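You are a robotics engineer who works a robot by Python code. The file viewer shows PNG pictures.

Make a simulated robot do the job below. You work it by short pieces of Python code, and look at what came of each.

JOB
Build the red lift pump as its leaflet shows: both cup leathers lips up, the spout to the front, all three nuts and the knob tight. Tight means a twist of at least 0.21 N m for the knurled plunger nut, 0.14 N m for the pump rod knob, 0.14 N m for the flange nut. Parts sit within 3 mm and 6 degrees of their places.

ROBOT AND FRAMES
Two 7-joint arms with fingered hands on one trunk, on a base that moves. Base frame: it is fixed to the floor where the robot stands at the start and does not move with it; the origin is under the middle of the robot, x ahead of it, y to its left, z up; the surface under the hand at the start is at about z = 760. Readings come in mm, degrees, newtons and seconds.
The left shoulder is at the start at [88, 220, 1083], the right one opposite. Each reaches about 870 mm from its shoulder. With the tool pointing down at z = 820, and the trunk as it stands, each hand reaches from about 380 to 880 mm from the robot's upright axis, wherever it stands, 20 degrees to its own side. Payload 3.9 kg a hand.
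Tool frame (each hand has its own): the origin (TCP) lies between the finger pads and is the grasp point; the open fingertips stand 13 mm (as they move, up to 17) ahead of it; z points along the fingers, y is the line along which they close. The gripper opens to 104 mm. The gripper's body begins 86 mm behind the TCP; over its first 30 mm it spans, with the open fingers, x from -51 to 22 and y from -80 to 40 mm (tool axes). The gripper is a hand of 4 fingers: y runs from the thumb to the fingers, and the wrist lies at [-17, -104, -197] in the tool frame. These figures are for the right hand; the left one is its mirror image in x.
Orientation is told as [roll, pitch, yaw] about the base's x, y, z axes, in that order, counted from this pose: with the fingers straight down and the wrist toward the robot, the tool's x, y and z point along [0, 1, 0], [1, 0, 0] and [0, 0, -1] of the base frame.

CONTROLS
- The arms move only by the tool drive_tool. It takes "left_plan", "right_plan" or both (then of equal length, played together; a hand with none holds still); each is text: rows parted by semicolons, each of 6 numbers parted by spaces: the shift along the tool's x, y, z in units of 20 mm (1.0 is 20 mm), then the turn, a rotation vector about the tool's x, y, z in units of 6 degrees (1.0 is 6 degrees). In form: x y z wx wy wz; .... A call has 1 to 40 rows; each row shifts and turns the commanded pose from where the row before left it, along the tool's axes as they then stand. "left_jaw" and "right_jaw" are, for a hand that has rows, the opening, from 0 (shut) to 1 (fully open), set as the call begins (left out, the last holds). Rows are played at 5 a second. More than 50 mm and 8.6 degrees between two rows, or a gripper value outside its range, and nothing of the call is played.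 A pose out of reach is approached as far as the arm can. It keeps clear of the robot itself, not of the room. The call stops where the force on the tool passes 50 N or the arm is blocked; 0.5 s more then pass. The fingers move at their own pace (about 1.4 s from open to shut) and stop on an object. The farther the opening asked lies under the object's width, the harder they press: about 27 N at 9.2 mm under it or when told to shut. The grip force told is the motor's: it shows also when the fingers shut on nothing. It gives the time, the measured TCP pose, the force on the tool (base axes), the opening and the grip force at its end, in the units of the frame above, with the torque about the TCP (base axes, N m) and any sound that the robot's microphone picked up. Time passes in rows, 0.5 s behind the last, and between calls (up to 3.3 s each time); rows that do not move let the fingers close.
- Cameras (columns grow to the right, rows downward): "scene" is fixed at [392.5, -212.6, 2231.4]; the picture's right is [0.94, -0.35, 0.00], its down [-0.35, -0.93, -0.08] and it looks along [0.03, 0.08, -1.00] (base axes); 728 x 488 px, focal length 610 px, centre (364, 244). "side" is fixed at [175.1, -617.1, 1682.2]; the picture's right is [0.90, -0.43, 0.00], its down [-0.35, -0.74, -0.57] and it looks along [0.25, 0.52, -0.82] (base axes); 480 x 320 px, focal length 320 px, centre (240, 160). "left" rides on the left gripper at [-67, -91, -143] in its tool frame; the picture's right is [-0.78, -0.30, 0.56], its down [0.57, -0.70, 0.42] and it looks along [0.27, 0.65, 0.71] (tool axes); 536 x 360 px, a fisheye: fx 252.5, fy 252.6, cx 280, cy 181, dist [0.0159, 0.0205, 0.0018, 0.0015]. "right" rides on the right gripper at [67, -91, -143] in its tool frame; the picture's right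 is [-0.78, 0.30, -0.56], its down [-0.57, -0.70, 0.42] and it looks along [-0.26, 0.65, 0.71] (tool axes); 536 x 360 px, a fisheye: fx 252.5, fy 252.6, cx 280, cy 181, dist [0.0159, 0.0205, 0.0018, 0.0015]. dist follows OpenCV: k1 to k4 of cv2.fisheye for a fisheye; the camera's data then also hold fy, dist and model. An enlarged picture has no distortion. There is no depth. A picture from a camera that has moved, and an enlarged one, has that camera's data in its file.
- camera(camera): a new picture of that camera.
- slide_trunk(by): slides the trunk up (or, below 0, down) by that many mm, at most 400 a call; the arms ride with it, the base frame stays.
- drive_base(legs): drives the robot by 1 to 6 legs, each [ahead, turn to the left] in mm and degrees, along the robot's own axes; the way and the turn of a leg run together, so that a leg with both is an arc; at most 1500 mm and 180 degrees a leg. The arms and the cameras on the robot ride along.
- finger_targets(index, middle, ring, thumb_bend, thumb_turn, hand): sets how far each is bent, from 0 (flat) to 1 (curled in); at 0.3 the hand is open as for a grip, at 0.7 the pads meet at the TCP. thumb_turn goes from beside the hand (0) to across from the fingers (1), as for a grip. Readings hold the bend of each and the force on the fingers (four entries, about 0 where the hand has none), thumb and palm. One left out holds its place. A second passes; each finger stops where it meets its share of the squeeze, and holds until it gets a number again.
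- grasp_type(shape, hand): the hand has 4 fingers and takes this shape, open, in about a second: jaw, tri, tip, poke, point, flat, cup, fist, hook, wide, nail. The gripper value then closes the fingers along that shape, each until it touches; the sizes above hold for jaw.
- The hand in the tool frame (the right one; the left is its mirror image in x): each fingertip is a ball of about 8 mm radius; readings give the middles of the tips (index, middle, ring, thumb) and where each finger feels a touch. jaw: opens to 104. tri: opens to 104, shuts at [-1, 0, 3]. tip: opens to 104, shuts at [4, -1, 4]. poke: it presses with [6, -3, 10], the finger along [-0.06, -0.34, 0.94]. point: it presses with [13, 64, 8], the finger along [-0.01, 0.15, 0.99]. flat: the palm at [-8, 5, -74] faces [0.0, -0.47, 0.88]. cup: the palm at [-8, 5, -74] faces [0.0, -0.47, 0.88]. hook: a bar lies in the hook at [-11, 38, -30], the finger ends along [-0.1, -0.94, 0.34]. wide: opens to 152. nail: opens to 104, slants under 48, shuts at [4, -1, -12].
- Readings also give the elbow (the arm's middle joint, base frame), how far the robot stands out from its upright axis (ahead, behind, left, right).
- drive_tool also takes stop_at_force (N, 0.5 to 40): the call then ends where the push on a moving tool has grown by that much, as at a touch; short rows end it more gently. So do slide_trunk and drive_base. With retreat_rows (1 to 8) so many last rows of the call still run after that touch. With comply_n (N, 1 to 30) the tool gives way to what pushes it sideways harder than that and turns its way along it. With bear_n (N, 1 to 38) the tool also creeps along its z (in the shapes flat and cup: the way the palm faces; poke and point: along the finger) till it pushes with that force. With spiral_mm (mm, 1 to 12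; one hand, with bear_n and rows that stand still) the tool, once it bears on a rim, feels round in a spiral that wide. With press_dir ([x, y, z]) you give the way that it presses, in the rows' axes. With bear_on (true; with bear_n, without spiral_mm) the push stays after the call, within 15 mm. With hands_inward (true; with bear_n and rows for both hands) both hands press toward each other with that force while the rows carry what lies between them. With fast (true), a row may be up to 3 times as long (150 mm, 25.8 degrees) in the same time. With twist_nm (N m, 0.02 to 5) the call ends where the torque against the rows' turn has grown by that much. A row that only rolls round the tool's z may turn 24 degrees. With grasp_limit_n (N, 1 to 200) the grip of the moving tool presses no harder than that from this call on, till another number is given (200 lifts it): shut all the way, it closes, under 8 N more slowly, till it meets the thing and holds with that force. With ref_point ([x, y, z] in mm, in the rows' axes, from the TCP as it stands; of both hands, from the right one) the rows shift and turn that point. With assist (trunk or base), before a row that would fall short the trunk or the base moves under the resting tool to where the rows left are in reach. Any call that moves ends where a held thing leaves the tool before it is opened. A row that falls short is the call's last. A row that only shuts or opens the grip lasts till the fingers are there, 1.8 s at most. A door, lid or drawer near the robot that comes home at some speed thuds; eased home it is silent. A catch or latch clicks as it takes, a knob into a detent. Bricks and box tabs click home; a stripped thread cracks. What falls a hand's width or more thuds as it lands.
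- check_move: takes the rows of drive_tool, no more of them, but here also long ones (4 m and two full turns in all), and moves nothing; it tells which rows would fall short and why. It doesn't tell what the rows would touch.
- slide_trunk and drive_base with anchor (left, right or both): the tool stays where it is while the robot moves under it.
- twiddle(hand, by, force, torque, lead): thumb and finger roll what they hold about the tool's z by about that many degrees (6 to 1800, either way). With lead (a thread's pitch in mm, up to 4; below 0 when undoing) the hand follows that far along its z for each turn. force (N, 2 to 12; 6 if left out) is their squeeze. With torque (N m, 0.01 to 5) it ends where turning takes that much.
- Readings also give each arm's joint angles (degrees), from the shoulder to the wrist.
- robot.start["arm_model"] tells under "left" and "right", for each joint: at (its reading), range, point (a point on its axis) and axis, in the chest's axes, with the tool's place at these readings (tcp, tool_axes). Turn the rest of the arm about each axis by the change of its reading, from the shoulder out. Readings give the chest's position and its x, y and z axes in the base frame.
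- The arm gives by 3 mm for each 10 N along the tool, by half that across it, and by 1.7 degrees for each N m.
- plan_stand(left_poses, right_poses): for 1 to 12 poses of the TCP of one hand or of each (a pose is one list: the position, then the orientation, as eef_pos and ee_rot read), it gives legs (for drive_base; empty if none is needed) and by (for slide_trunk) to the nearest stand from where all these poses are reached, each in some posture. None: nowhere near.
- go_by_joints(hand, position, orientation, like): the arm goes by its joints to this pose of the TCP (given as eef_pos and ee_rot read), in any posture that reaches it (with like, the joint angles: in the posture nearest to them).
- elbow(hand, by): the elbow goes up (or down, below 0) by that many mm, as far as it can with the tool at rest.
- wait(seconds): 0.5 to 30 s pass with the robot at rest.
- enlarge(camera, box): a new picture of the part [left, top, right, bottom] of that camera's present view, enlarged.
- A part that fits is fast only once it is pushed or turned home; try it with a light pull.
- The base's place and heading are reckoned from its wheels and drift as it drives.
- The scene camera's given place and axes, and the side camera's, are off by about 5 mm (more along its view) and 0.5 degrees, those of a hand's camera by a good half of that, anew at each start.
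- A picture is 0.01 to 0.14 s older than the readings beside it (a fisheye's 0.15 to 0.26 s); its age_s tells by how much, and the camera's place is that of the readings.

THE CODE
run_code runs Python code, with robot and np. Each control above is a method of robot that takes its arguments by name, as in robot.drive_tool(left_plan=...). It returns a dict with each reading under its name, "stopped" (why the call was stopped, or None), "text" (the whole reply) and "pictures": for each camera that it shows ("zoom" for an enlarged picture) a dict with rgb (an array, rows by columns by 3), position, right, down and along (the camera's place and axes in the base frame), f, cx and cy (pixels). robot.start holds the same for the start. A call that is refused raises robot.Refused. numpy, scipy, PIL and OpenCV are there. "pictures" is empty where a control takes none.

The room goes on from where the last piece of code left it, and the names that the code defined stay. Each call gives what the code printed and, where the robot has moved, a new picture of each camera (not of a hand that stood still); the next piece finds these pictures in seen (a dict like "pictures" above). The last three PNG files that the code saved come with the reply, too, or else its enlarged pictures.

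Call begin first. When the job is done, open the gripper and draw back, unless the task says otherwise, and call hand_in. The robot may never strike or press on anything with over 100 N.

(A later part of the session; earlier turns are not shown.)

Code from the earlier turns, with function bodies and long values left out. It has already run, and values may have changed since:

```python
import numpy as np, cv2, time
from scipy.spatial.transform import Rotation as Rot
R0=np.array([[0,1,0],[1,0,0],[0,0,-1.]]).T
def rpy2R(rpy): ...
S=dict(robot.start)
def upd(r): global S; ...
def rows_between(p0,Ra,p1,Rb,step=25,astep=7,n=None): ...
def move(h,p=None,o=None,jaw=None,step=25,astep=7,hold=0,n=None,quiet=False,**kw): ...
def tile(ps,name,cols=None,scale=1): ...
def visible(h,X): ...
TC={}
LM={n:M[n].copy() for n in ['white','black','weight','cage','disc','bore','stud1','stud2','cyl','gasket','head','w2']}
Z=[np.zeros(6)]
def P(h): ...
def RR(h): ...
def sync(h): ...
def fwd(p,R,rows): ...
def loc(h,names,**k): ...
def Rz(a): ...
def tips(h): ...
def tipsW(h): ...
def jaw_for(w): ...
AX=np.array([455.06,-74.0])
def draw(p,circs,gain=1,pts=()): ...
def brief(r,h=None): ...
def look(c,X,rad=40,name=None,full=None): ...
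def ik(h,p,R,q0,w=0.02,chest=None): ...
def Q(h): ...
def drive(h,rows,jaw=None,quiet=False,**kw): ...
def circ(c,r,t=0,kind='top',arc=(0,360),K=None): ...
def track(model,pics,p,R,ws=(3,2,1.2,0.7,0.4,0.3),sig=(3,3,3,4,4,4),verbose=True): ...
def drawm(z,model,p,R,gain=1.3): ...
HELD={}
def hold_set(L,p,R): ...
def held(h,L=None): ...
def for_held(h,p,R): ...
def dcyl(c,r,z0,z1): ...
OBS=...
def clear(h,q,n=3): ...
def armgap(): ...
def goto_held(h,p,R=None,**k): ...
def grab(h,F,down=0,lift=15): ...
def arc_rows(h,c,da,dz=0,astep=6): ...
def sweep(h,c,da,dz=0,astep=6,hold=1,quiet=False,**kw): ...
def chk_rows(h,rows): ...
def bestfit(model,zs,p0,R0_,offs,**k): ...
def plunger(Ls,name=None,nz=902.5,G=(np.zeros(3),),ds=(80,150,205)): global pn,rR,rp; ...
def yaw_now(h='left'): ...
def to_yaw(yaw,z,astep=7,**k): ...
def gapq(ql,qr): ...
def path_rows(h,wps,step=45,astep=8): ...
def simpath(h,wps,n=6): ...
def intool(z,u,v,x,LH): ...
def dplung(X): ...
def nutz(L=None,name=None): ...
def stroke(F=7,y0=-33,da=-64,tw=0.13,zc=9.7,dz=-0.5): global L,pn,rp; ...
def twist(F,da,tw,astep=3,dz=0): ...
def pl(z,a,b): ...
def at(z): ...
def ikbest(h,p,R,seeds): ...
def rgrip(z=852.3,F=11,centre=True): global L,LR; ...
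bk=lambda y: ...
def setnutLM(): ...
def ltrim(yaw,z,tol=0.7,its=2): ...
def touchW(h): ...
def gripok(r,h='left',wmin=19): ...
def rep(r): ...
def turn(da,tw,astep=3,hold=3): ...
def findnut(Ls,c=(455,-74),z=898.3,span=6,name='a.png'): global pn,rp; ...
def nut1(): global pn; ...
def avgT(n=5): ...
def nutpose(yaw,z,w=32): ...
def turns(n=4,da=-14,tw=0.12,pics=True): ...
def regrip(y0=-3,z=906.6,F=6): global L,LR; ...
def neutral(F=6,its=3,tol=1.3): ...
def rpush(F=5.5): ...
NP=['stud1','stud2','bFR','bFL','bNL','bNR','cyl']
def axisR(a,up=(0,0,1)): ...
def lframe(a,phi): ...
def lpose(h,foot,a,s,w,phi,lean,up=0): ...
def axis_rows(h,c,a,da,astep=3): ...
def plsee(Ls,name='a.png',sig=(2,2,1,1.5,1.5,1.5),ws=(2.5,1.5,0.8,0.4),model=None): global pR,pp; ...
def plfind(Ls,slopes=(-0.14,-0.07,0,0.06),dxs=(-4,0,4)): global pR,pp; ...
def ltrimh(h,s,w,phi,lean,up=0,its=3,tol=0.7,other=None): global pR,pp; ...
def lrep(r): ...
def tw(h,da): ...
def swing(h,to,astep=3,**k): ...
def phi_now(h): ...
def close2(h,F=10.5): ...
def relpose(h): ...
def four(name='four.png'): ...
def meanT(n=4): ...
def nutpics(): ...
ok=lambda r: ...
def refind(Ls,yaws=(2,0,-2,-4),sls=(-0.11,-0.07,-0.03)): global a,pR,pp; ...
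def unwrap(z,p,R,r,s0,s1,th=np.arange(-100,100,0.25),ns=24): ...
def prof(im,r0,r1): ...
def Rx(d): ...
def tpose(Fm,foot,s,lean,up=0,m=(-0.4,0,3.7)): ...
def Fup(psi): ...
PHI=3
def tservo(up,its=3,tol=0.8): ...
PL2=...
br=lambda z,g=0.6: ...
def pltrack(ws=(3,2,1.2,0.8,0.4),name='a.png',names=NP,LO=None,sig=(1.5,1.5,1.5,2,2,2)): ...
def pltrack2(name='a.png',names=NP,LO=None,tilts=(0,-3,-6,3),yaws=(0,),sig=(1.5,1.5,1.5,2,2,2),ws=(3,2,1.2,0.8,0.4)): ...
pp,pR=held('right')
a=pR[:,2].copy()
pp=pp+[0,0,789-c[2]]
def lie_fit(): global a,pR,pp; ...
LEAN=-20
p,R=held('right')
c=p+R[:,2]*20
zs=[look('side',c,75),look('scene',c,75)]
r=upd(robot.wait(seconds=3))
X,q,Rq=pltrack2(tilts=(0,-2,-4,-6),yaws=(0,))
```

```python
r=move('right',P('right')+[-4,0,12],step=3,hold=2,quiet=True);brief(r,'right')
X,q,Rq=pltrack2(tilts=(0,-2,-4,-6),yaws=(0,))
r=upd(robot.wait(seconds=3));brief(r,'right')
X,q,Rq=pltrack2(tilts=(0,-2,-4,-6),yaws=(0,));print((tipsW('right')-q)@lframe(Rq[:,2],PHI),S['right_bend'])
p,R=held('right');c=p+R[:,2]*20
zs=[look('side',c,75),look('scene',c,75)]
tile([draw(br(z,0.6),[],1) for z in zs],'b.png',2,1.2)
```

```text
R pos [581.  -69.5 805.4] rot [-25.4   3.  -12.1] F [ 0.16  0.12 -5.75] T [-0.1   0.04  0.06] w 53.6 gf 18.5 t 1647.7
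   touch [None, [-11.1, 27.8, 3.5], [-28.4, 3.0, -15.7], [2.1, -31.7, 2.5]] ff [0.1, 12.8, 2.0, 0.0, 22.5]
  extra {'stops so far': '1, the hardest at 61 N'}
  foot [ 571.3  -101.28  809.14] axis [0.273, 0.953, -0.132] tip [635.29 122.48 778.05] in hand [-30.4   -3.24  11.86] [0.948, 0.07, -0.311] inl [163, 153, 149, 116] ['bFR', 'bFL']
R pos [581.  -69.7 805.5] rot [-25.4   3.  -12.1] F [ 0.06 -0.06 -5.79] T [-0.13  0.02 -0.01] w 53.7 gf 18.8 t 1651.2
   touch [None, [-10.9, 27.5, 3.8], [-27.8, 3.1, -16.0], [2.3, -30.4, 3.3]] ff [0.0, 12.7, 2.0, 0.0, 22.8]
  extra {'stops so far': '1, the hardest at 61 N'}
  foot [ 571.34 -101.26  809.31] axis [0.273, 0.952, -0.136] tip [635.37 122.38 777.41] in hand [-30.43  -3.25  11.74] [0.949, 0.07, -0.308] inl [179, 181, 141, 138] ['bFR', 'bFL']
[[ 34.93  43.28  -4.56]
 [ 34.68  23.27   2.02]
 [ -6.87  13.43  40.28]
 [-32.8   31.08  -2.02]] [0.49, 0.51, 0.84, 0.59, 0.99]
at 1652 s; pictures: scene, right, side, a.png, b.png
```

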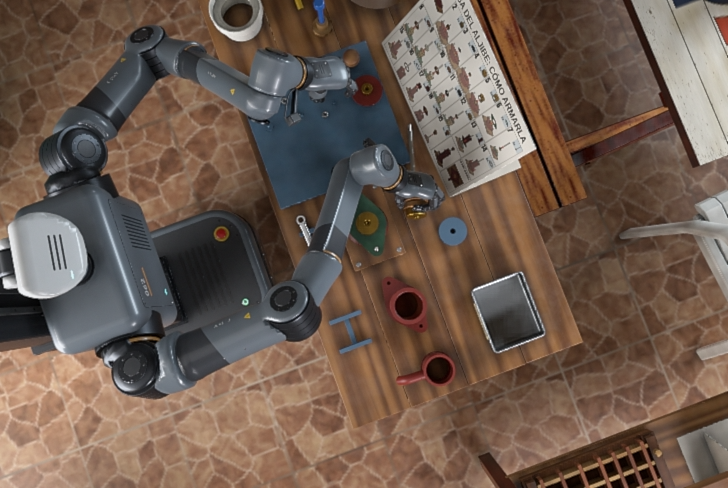

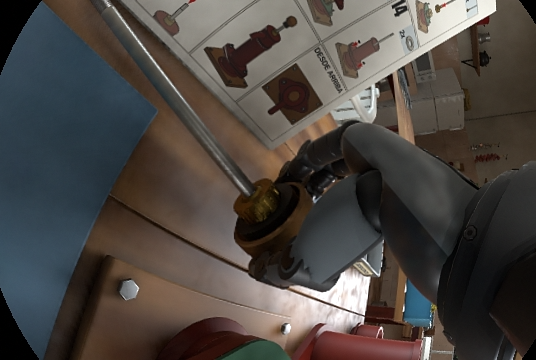

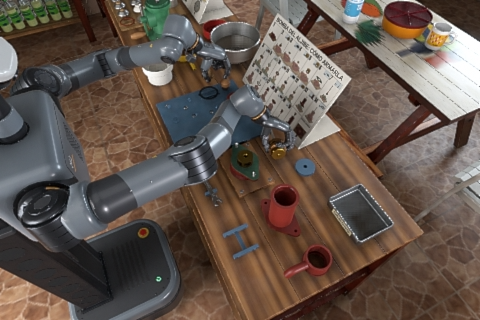

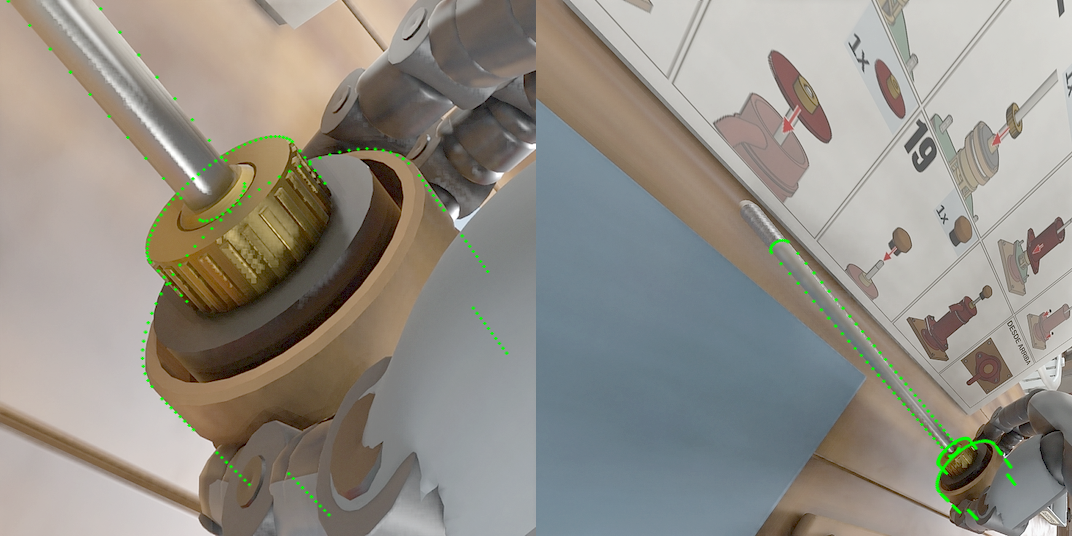

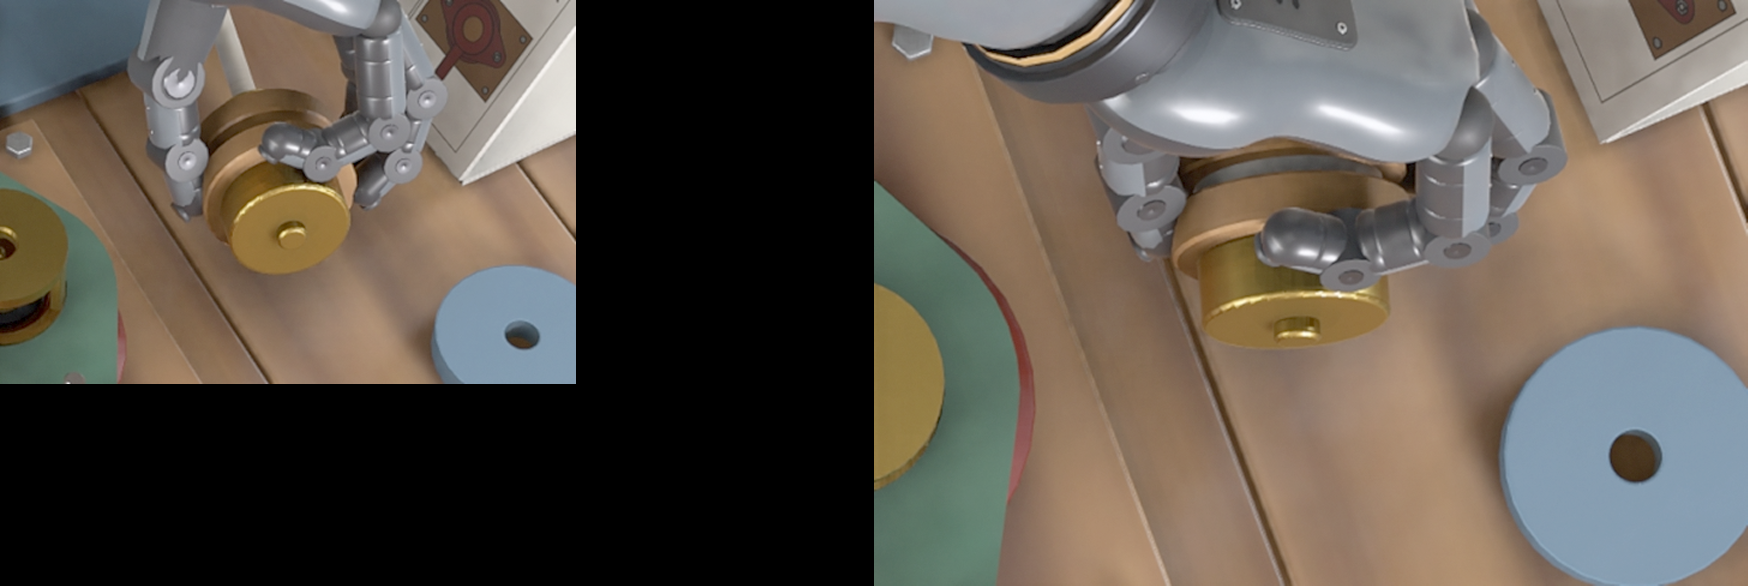

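```python
from scipy.spatial.transform import Slerp
def up_R(psi):
    """tool orientation that makes the held part's z vertical, fingers heading psi"""
    ax=HELD['right'][1][:,2];z=np.array([0,0,1.]);f=z-ax*ax[2];f/=np.linalg.norm(f)
    A=np.array([ax,f,np.cross(ax,f)]).T;d=np.array([np.cos(np.radians(psi)),np.sin(np.radians(psi)),0]);B=np.array([z,d,np.cross(z,d)]).T
    return B@A.T
def path_plan(h,wps,step=20,astep=6):
    rows=[];p,R=P(h),RR(h);poses=[]
    for p1,R1 in wps:
        rw=rows_between(p,R,np.array(p1,float),R1,step,astep);rows+=rw
        for w in rw: p,R=fwd(p,R,[w]);poses.append((p,R))
    return rows,poses
def path_clear(h,poses,every=2):
    q=Q(h);out=[]
    for i,(p,R) in enumerate(poses):
        q,e=ik(h,p,R,q)
        if i%every==0 or i==len(poses)-1: print(i,np.round(q),round(e,1),clear(h,q,2))
PSI=62
Ru=up_R(PSI);R0_=RR('right');sl=Slerp([0,1],Rot.from_matrix([R0_,Ru]))
wps=[(P('right')+[-8,-2,35],sl(0.08).as_matrix()),([560,-78,890],sl(0.4).as_matrix()),([535,-80,912],Ru)]
rows,poses=path_plan('right',wps);print(len(rows));path_clear('right',poses);print(chk_rows('right',rows)[:400])
for p,R in poses[::3]: print(p+R@HELD['right'][0],p+R@(HELD['right'][0]+235*HELD['right'][1][:,2]))
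```

```text
18
0 [  97.   27. -107.   72.   69.  -74.   78.] 0.0 [(71, 'neck', 'pump'), (78, 'neck', 's1')]
2 [  98.   36. -104.   83.   67.  -70.   85.] 0.0 [(89, 'neck', 'pump'), (93, 'palm', 'pump')]
4 [  97.   45. -102.   92.   63.  -65.   93.] 0.0 [(101, 'neck', 'pump'), (101, 'palm', 'pump')]
6 [  95.   52. -100.  100.   57.  -59.  101.] 0.0 [(109, 'palm', 'pump'), (111, 'neck', 'pump')]
8 [ 91.  59. -97. 106.  49. -52. 110.] 0.0 [(110, 'palm', 'pump'), (112, 'neck', 'pump')]
10 [ 84.  65. -94. 110.  37. -45. 122.] 0.0 [(102, 'palm', 'cyl'), (103, 'neck', 'pump')]
12 [ 74.  68. -88. 112.  22. -38. 135.] 0.0 [(83, 'palm', 'cyl'), (89, 'neck', 'cyl')]
14 [ 61.  69. -78. 111.   5. -33. 150.] 0.0 [(67, 'palm', 'cyl'), (73, 'neck', 'cyl')]
16 [ 45.  65. -65. 108. -13. -28. 163.] 0.0 [(53, 'palm', 'cyl'), (62, 'neck', 'cyl')]
17 [ 37.  61. -58. 107. -22. -25. 168.] 0.0 [(48, 'palm', 'cyl'), (55, 'neck', 's2')]
every row is in reach
right fingertips at the last pose, as now bent (base frame): [[568.0, -90.0, 922.0], [565.0, -96.0, 901.0], [511.0, -112.0, 892.0], [506.0, -62.0, 909.0]]
[ 567.08 -102.29  824.58] [633.34 122.6  808.54]
[ 558.22 -104.14  850.09] [628.82 115.96 892.47]
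[ 552.03 -103.78  865.98] [620.74  95.9  969.08]
[546.36 -99.41 870.78] [ 605.38   62.05 1031.  ]
[541.49 -92.19 871.61] [ 582.95   15.42 1076.36]
[537.4  -83.81 875.2 ] [ 555.33  -39.4  1105.27]
at 1652 s; pictures: scene, side
```

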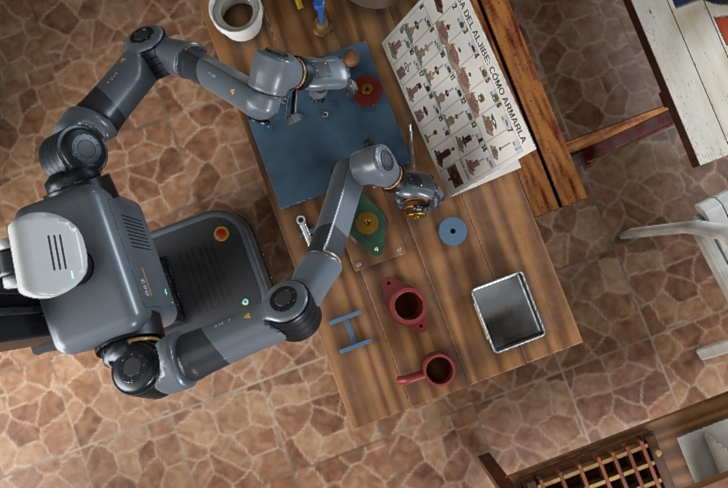

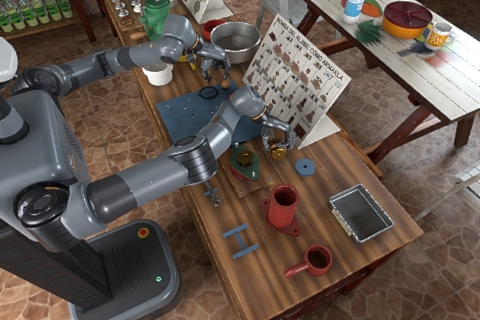

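```python
pt,Rt=for_held('right',np.r_[AX,858],Ru@HELD['right'][1])
rows2,_=path_plan('right',wps+[(pt+[0,0,15],Rt),(pt-[0,0,14],Rt)]);print(chk_rows('right',rows2)[:300])
rows,poses=path_plan('right',wps[:2],step=12,astep=4)
r=drive('right',rows+Z,quiet=True);brief(r,'right');print(Q('right'),clear('right',Q('right')),S['right_elbow'])
X,q,Rq=pltrack2(tilts=(0,-2,2),yaws=(0,))
```

```text
every row is in reach
right fingertips at the last pose, as now bent (base frame): [[488.0, -86.0, 886.0], [485.0, -91.0, 866.0], [431.0, -108.0, 857.0], [426.0, -58.0, 874.0]]
R pos [559.9 -79.1 888.6] rot [ 13.4  -2.9 -16.2] F [ 0.3  0.8 -7.2] T [-0.06  0.01  0.  ] w 53.7 gf 19.3 t 1654.5
   touch [None, [-11.2, 27.5, 4.6], [-27.7, 2.1, -16.6], [2.0, -31.2, 1.2]] ff [0.1, 12.8, 3.0, 0.0, 22.9]
  extra {'stops so far': '1, the hardest at 61 N'}
[ 94.6  56.5 -99.2 103.2  54.5 -54.9 104.9] [(114, 'palm', 'pump'), (115, 'neck', 'pump'), (126, 'neck', 's2')] [208.0, -365.5, 1152.5]
  foot [ 549.2  -105.46  871.14] axis [0.288, 0.81, 0.511] tip [616.8   84.71 991.12] in hand [-30.41  -3.65  11.44] [0.952, 0.073, -0.297] inl [208, 211, 153] ['bFR', 'bFL']
at 1655 s; pictures: scene, right, side, a.png
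```

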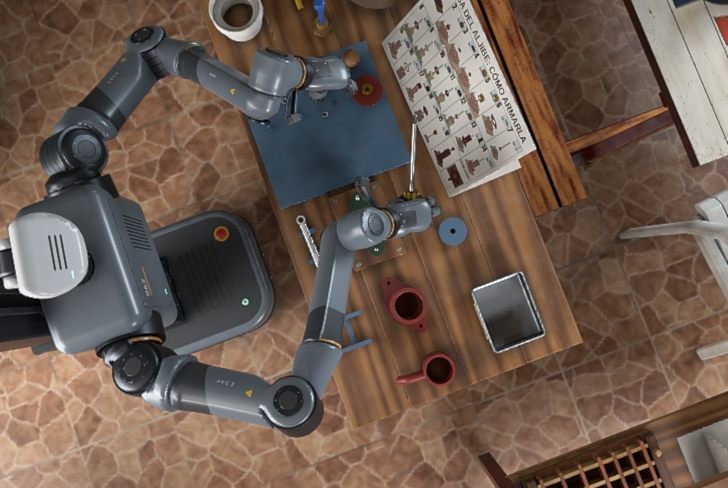

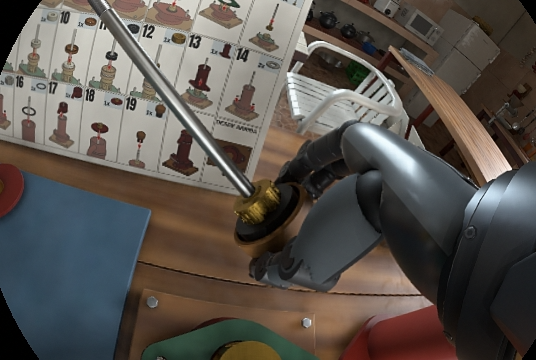

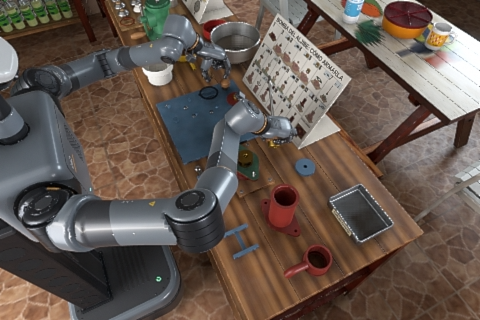

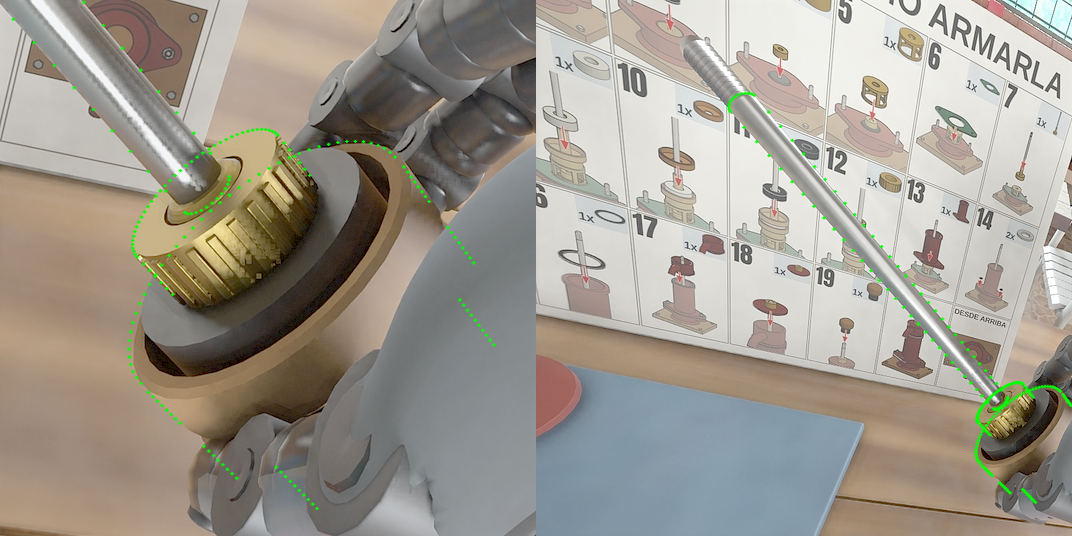

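```python
r=upd(robot.elbow(hand='right',by=-180));sync('right');print(Q('right'),clear('right',Q('right')),S['right_elbow'],r['right_finger forces'])
Ru=up_R(PSI)
rows,poses=path_plan('right',[([535,-80,912],Ru)],step=12,astep=4);path_clear('right',poses,3)
c=chk_rows('right',rows);print(c[:200])
if c.startswith('every'):
    r=drive('right',rows+Z,quiet=True);brief(r,'right');print(Q('right'),clear('right',Q('right')),S['right_elbow'])
X,q,Rq=pltrack2(tilts=(0,-2,2),yaws=(0,-2,2))
```

```text
[ 56.4  41.5 -50.4  99.2  34.  -79.6  80.6] [(111, 'palm', 'pump'), (113, 'neck', 'pump'), (123, 'neck', 's2')] [200.8, -355.2, 981.5] [0.0, 12.7, 2.9, 0.0, 23.1, 0.0]
0 [ 54.  43. -49. 101.  33. -77.  83.] 0.0 [(110, 'palm', 'pump'), (111, 'neck', 'pump')]
3 [ 46.  45. -44. 106.  30. -68.  88.] 0.0 [(103, 'neck', 'pump'), (103, 'palm', 'cyl')]
6 [ 38.  45. -39. 110.  25. -59.  94.] 0.0 [(84, 'palm', 'cyl'), (90, 'neck', 'cyl')]
9 [ 30.  43. -35. 112.  19. -49. 100.] 0.0 [(68, 'palm', 'cyl'), (74, 'neck', 'cyl')]
12 [ 22.  38. -31. 112.  12. -39. 105.] 0.0 [(54, 'palm', 'cyl'), (63, 'neck', 'cyl')]
14 [ 17.  33. -28. 111.   7. -32. 107.] 0.0 [(48, 'palm', 'cyl'), (54, 'neck', 's2')]
every row is in reach
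right fingertips at the last pose, as now bent (base frame): [[568.0, -87.0, 923.0], [565.0, -92.0, 903.0], [511.0, -109.0, 893.0], [506.0, -60.0, 911.0]]
R pos [534.7 -78.7 913.6] rot [ 72.8  -4.  -26.7] F [ 0.4  0.2 -5. ] T [ 0.03 -0.02  0.02] w 53.1 gf 19.5 t 1660.2
   touch [None, [-11.2, 27.4, 3.9], [-25.8, 4.6, -18.1], [0.2, -30.9, 1.9]] ff [0.1, 14.3, 3.3, 0.0, 21.7]
  extra {'stops so far': '1, the hardest at 61 N'}
[ 17.3  33.  -28.1 110.7   6.4 -32.1 107.8] [(48, 'palm', 'cyl'), (55, 'neck', 's2'), (57, 'neck', 'cyl')] [63.3, -362.5, 842.0]
  foot [534.41 -77.06 878.21] axis [-0.007, -0.03, 1.0] tip [ 532.7   -83.99 1112.9 ] in hand [-31.45  -3.1   12.99] [0.943, 0.079, -0.324] inl [172, 163, 151, 150, 110, 147, 174, 166, 185] ['stud2', 'bFL']
at 1661 s; pictures: scene, right, side, a.png
```

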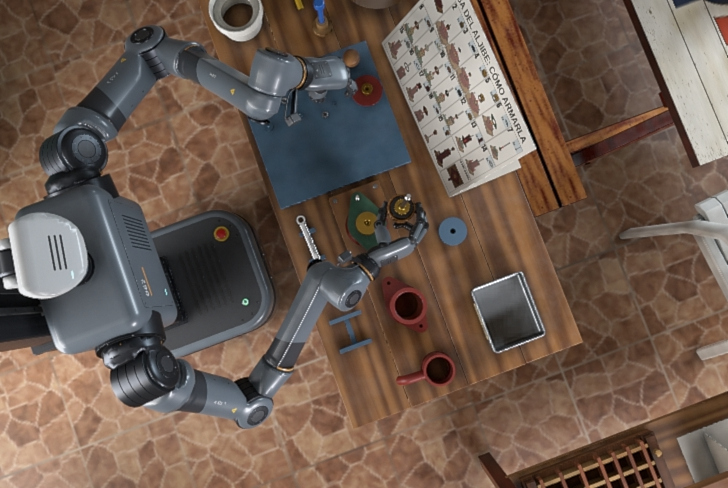

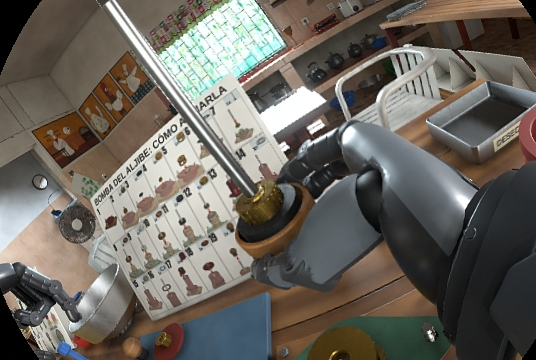

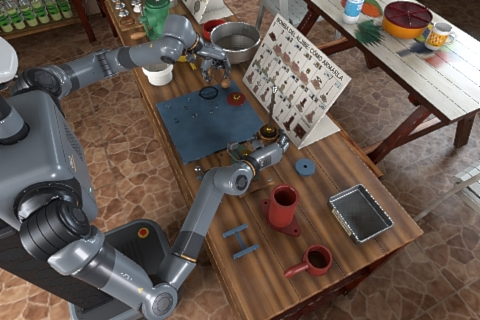

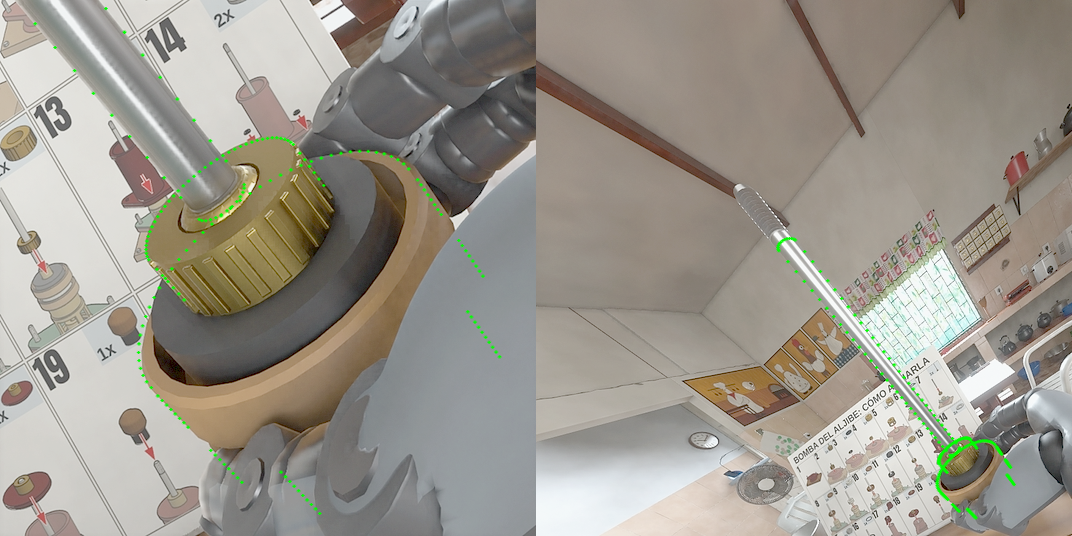

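```python
def campose(h,p,R): return p+R@TC[h][0],R@TC[h][1]
def camuv(h,p,R,X):
    c,Rc_=campose(h,np.array(p,float),R);v=(np.array(X,float)-c)@Rc_;th=np.arctan2(np.hypot(v[0],v[1]),v[2]);s=252.5*th/np.hypot(v[0],v[1]);return np.round([280+v[0]*s,181+v[1]*s]),np.round(c),round(np.linalg.norm(v))
for p,o in (([520,130,860],[0,0,-35]),([540,110,860],[0,-20,-35]),([540,90,860],[10,-25,-30]),([560,80,870],[0,-35,-30])):
    R=rpy2R(o);q,e=ik('left',np.array(p,float),R,Q('left'));print(p,o,camuv('left',p,R,np.r_[AX,850]),camuv('left',p,R,np.r_[AX,1070])[0],np.round(q),round(e,1),clear('left',q,2))
```

```text
[520, 130, 860] [0, 0, -35] (array([441.,  46.]), array([ 407.,  127., 1003.]), 257) [ 320. -195.] [ 43.  43. -32. 102.  55. -74.  12.] 0.0 [(142, 'upper', 'table'), (143, 'palm', 'table')]
[540, 110, 860] [0, -20, -35] (array([466.,  75.]), array([391., 132., 963.]), 243) [ 309. -148.] [ 33.  45. -31. 107.  46. -51.  14.] 0.0 [(138, 'fore', 'table'), (139, 'neck', 'table')]
[540, 90, 860] [10, -25, -30] (array([477.,  60.]), array([376.,  79., 938.]), 194) [ 227. -156.] [ 33.  43. -40. 110.  17. -50.  33.] 0.0 [(122, 'cam', 's1'), (122, 'palm', 's1')]
[560, 80, 870] [0, -35, -30] (array([505., 107.]), array([391., 100., 935.]), 204) [ 306. -132.] [ 28.  38. -33. 106.  23. -36.  26.] 0.0 [(110, 'fore', 'table'), (117, 'neck', 'table')]
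at 1661 s; pictures: none, as the robot has not moved
```

```python
from matplotlib.path import Path as MPath
HM=MPath([(-10,140),(110,130),(210,100),(300,170),(320,250),(310,300),(210,310),(110,370),(-10,370)])
def uvs(h,p,R,Xs):
    c,Rc_=campose(h,np.array(p,float),R);v=(np.array(Xs,float)-c)@Rc_;rr=np.hypot(v[:,0],v[:,1]);th=np.arctan2(rr,v[:,2]);s=252.5*th/rr;return np.c_[280+v[:,0]*s,181+v[:,1]*s],c,np.linalg.norm(v,axis=1)
def visible(h,uv,m=22):
    u=uv.copy()
    if h=='right': u[:,0]=560-u[:,0]
    return (uv[:,0]>m+10)&(uv[:,0]<536-m-10)&(uv[:,1]>m)&(uv[:,1]<360-m)&~HM.contains_points(u)
def viewsearch(h,Xs,box,rbox,score,n=30000,top=6,seed=0,minclear=45):
    rng=np.random.default_rng(seed);out=[]
    ps=rng.uniform(box[0],box[1],(n,3));os_=rng.uniform(rbox[0],rbox[1],(n,3));Rs=Rot.from_euler('xyz',os_,degrees=True).as_matrix()@R0
    for p,o,R in zip(ps,os_,Rs):
        uv,c,d=uvs(h,p,R,Xs)
        if visible(h,uv).all(): out.append((score(p,o,c,d),p,o,c,uv))
    out.sort(key=lambda x:x[0]);res=[];print(len(out))
    for s,p,o,c,uv in out[:80]:
        q,e=ik(h,p,rpy2R(o),Q(h))
        if e<0.5 and clear(h,q)[0][0]>minclear:
            res.append((p,o,q));print(round(s),np.round(p),np.round(o),'cam',np.round(c),np.round(uv).tolist(),np.round(q),clear(h,q,1))
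            if len(res)>=top: break
    return res
OBS['rod']=dcyl(AX,32,845,1110)
Xs=[np.r_[AX,830],np.r_[AX,950],np.r_[AX,1085],LM['stud1'][:3],LM['bNL'][:3],LM['bFL'][:3]]
res=viewsearch('left',Xs,([380,60,850],[620,260,1020]),([-100,-60,-90],[30,30,60]),lambda p,o,c,d:abs(d[0]-220)+abs(c[2]-930)*0.7+0.3*np.abs(o).sum())
```

```text
Traceback (most recent call last):
  File "code232", line 2, in <module>
    from matplotlib.path import Path as MPath
ModuleNotFoundError: No module named 'matplotlib'
at 1661 s; pictures: none, as the robot has not moved
```

```python
HM=np.zeros((360,561),np.uint8);cv2.fillPoly(HM,[np.array([(-10,140),(110,130),(210,100),(300,170),(320,250),(310,300),(210,310),(110,370),(-10,370)])],1)
def uvs(h,p,R,Xs):
    c,Rc_=campose(h,np.array(p,float),R);v=(np.array(Xs,float)-c)@Rc_;rr=np.hypot(v[:,0],v[:,1]);th=np.arctan2(rr,v[:,2]);s=252.5*th/rr;return np.c_[280+v[:,0]*s,181+v[:,1]*s],c,np.linalg.norm(v,axis=1)
def visible(h,uv,m=22):
    u=uv.copy()
    if h=='right': u[:,0]=560-u[:,0]
    k=(uv[:,0]>m+10)&(uv[:,0]<536-m-10)&(uv[:,1]>m)&(uv[:,1]<360-m)&(np.hypot(uv[:,0]-280,uv[:,1]-181)<275)
    return k&(HM[np.clip(u[:,1].astype(int),0,359),np.clip(u[:,0].astype(int),0,560)]==0)
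def viewsearch(h,Xs,box,rbox,score,n=40000,top=6,seed=0,minclear=45):
    rng=np.random.default_rng(seed);out=[]
    ps=rng.uniform(box[0],box[1],(n,3));os_=rng.uniform(rbox[0],rbox[1],(n,3));Rs=Rot.from_euler('xyz',os_,degrees=True).as_matrix()@R0
    for p,o,R in zip(ps,os_,Rs):
        uv,c,d=uvs(h,p,R,Xs)
        if visible(h,uv).all(): out.append((score(p,o,c,d),p,o,c,uv))
    out.sort(key=lambda x:x[0]);res=[];print(len(out))
    for s,p,o,c,uv in out[:80]:
        q,e=ik(h,p,rpy2R(o),Q(h))
        if e<0.5 and clear(h,q)[0][0]>minclear:
            res.append((p,o,q));print(round(s),np.round(p),np.round(o),'cam',np.round(c),np.round(uv).astype(int).tolist(),np.round(q),clear(h,q,1))
            if len(res)>=top: break
    return res
OBS['rod']=dcyl(AX,32,845,1110)
Xs=[np.r_[AX,830],np.r_[AX,950],np.r_[AX,1085],LM['stud1'][:3],LM['bNL'][:3],LM['bFL'][:3]]
res=viewsearch('left',Xs,([380,60,850],[620,260,1020]),([-100,-60,-90],[30,30,60]),lambda p,o,c,d:abs(d[0]-220)+abs(c[2]-930)*0.7+0.3*np.abs(o).sum())
```

```text
3170
103 [458.  83. 920.] [ 22. -48. -53.] cam [281. 127. 923.] [[442, 167], [356, 91], [258, 26], [417, 209], [491, 252], [414, 266]] [  8.  43. -27. 128.  13. -23.  16.] [(127, 'palm', 'rod')]
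108 [436.  85. 906.] [ 21. -55. -41.] cam [254.  90. 893.] [[452, 166], [364, 84], [272, 22], [415, 208], [480, 267], [416, 264]] [ -6.  21. -27. 128. -15. -21.  18.] [(99, 'cam', 'table')]
110 [436.  78. 888.] [-36. -52.  -6.] cam [261. 125. 913.] [[419, 239], [395, 130], [356, 26], [374, 254], [403, 331], [341, 298]] [ -4.  28. -22. 127.  25. -16.  22.] [(74, 'wrist', 'table')]
114 [452.  77. 905.] [ -0. -55. -44.] cam [284. 147. 913.] [[422, 209], [361, 119], [291, 36], [391, 239], [454, 294], [374, 297]] [  8.  50. -29. 124.  32.  -7.  16.] [(104, 'neck', 'table')]
117 [455.  74. 893.] [ -1. -48. -53.] cam [302. 168. 922.] [[396, 197], [336, 110], [266, 27], [371, 225], [438, 272], [354, 284]] [  9.  31. -10. 122.  74. -41. -31.] [(98, 'fore', 'table')]
119 [388.  61. 905.] [ 25. -28. -38.] cam [212.  44. 952.] [[379, 136], [287, 80], [178, 29], [354, 184], [414, 227], [363, 215]] [ 27.  53. -52. 141.  -7. -69.  43.] [(99, 'palm', 'rod')]
at 1661 s; pictures: none, as the robot has not moved
```

```python
VL=(np.array([462,100,925.]),rpy2R([15,-48,-52]))
print(uvs('left',*VL,Xs)[0].round().tolist())
rows,poses=path_plan('left',[VL]);path_clear('left',poses,4);print(chk_rows('left',rows)[:100])
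r=drive('left',rows+Z,quiet=True,jaw=0.15);print(Q('left'),clear('left',Q('left')),armgap())
Ru=up_R(PSI);pt,Rt=for_held('right',np.r_[AX,870],Ru@HELD['right'][1])
r=move('right',pt,Rt,step=8,astep=2,hold=1,stop_at_force=5,quiet=True);brief(r,'right');OBS.pop('rod');print(Q('right'),clear('right',Q('right')),armgap())
LO=loc('left',NP)
def plsee2(LO,name='a.png',sig=(2,2,2,1.5,1.5,1.5),ws=(3,2,1.2,0.8,0.4)):
    X=loc('right',NP,verbose=False);p,R=held('right',X);aa=R[:,2]
    zs=[z for z in [LO.look(p+aa*25,55),LO.look(p+aa*150,90),X.look(p+aa*52,45),X.look(p+aa*150,80)] if z is not None]
    q,Rq=track(PL2+[circ((0,0,0.8),24,kind='near')],zs,p,R,sig=sig,ws=ws,verbose=False);hold_set(X,q,Rq)
    print('  foot',q,'axis deg',np.round(Rq[:2,2]*57.3,2),'in hand',HELD['right'][0],np.round(HELD['right'][1][:,2],3).tolist(),'inl',LASTINL,X.n,LO.n)
    if name: tile([drawm(br(z,0.8),PL2,q,Rq) for z in zs],name,2,1.0)
    return X,q,Rq
X,q,Rq=plsee2(LO)
```

```text
[[443.0, 173.0], [370.0, 95.0], [281.0, 23.0], [423.0, 208.0], [491.0, 250.0], [413.0, 265.0]]
0 [ 39.  52. -24. 120.  43. -89.  46.] 0.0 [(166, 'cam', 'rod'), (171, 'upper', 'table')]
4 [ 25.  53. -22. 129.  33. -67.  38.] 0.0 [(179, 'upper', 'table'), (183, 'palm', 'rod')]
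8 [ 14.  51. -22. 130.  26. -40.  26.] 0.0 [(161, 'palm', 'rod'), (171, 'fore', 'table')]
11 [ 11.  53. -26. 127.  27. -18.  16.] 0.0 [(141, 'neck', 'table'), (143, 'cam', 'table')]
every row is in reach
left fingertips at the last pose, as now bent (base frame): [[470.0, 76.0, 941
[ 11.1  52.3 -26.2 126.7  26.6 -18.3  16.1] [(140, 'neck', 'table'), (142, 'cam', 'table'), (144, 'palm', 'rod')] [(215, 'palm', 'cam'), (219, 'palm', 'neck')]
R pos [456.2 -73.7 905.3] rot [ 71.2  -4.7 -26.2] F [-0.1  0.9 -5.8] T [ 0.06 -0.05 -0.01] w 53.2 gf 20.1 t 1667.3
   touch [None, [-10.4, 28.0, 4.2], [-25.5, 4.4, -19.9], [0.1, -30.6, 2.9]] ff [0.0, 14.2, 4.2, 0.0, 22.3]
  extra {'stops so far': '1, the hardest at 61 N'}
[  4.6  34.4 -28.6 125.1  -0.9 -35.7 108.5] [(50, 'palm', 's2'), (55, 'palm', 'cyl'), (62, 'palm', 'pump')] [(227, 'palm', 'cam'), (228, 'palm', 'neck')]
loc left [461.48  98.49 923.66] [ 14.84 -47.81 -51.79] corr [ 0.02  1.1  -0.97] {'bNL': (0.06, 0.5), 'bNR': (0.08, 0.4)}
  foot [453.02 -75.06 870.2 ] axis deg [ 0.44 -0.22] in hand [-30.66  -4.9   10.11] [0.943, 0.09, -0.321] inl 350 ['stud1', 'stud2', 'bFL', 'cyl'] ['bNL', 'bNR']
at 1668 s; pictures: scene, right, left, side, a.png
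```

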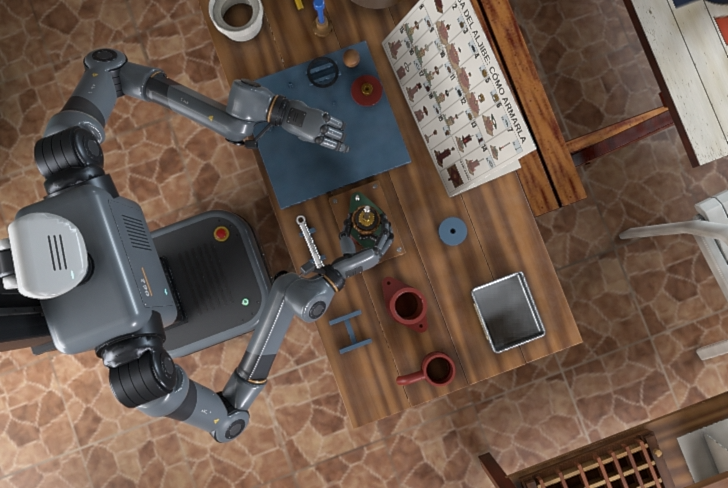

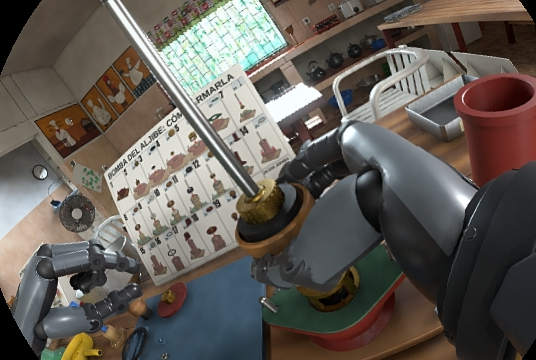

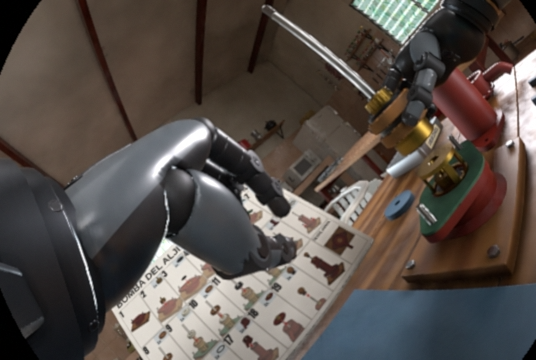

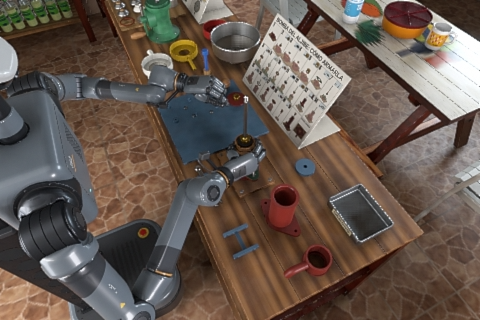

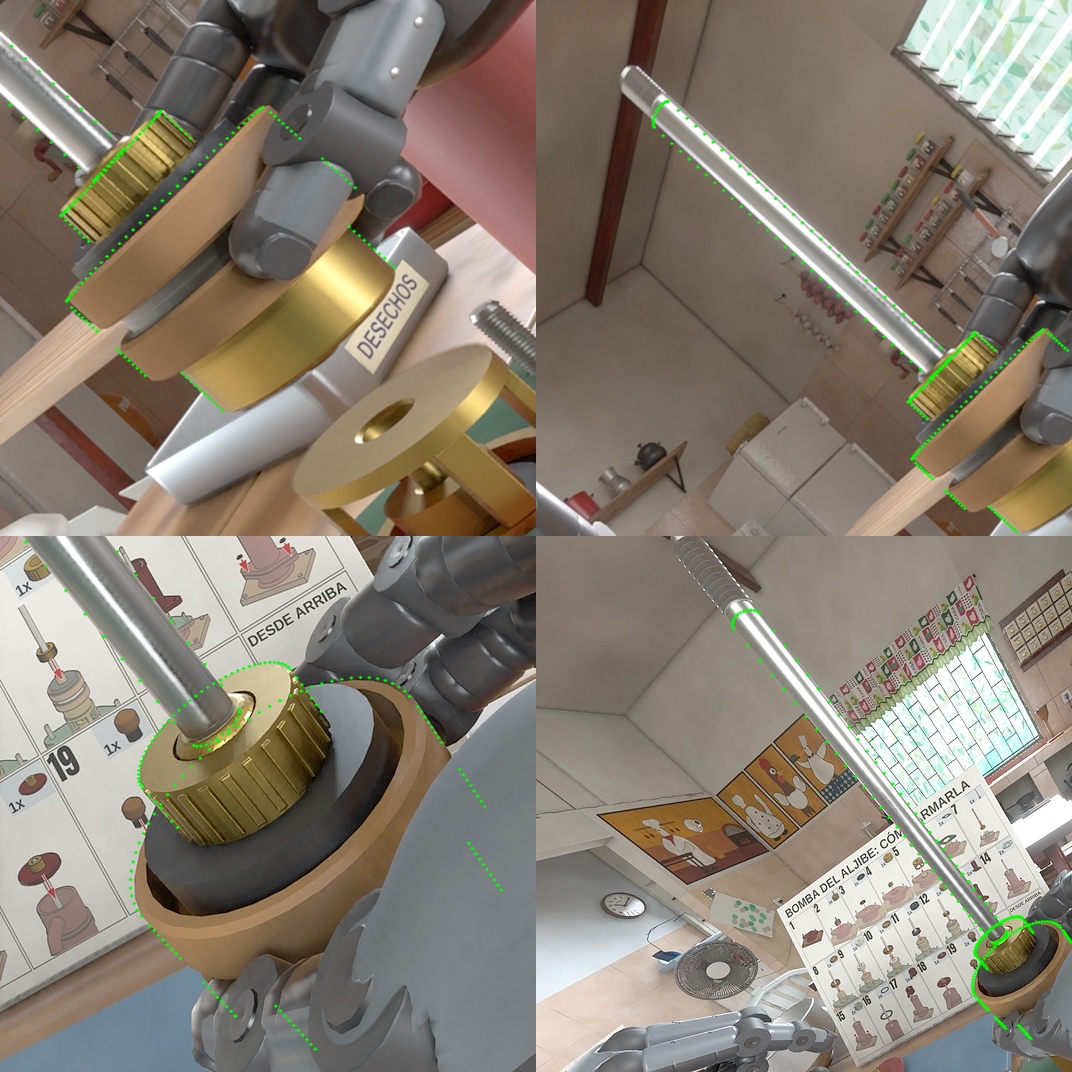

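```python
CAGE=[circ((0,0,0),25.9,t=0,kind='far'),circ((0,0,-0.3),25.9,kind='near'),circ((0,0,0),6.7,kind='top'),circ((0,0,-4.5),25.9,kind='near')]
print(LM['cagetop'])
def fixloc(L,model,p0,rad=36,sig=(1.5,1.5,1.5,0.01,0.01,0.01),ws=(2,1.2,0.7,0.4)):
    """shift a located camera so that a fixed model sits at p0"""
    z=L.look(p0,rad);q,_=track(model,[z],p0,np.eye(3),sig=sig,ws=ws,verbose=False);return q-p0,z,q,LASTINL
r=goto_held('right',[AX[0],AX[1],855],step=3,astep=1,hold=1,quiet=True,stop_at_force=3)
LO=loc('left',NP)
d,z,q,n=fixloc(LO,CAGE[:3],np.r_[AX,843.7]);print(d,n)
X=loc('right',NP)
d2,z2,q2,n=fixloc(X,CAGE,np.r_[AX,843.7]);print(d2,n)
tile([drawm(br(z,0.8),CAGE,q,np.eye(3)),drawm(br(z2,0.6),CAGE,q2,np.eye(3))],'b.png',2,1.2)
X,q,Rq=plsee2(LO)
```

```text
[455.06 -74.   843.7   25.9 ]
loc left [461.89  98.34 923.21] [ 14.72 -47.83 -51.74] corr [ 0.42  0.94 -1.42] {'stud1': (0.08, 0.9), 'bNL': (0.07, 0.6), 'bNR': (0.09, 0.4)}
[ 2.22 -5.48 -0.98] 58
loc right [457.71 -73.77 890.03] [ 71.27  -5.23 -26.18] corr [ 0.28 -1.58  1.65] {'stud1': (0.06, 0.5), 'stud2': (0.09, 0.4)}
[-0.39  0.18  1.71] 21
  foot [454.35 -73.23 856.39] axis deg [0.7  0.24] in hand [-31.02  -6.66   8.26] [0.945, 0.1, -0.31] inl 317 ['stud1'] ['stud1', 'bNL', 'bNR']
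at 1670 s; pictures: scene, right, side, b.png, a.png
```

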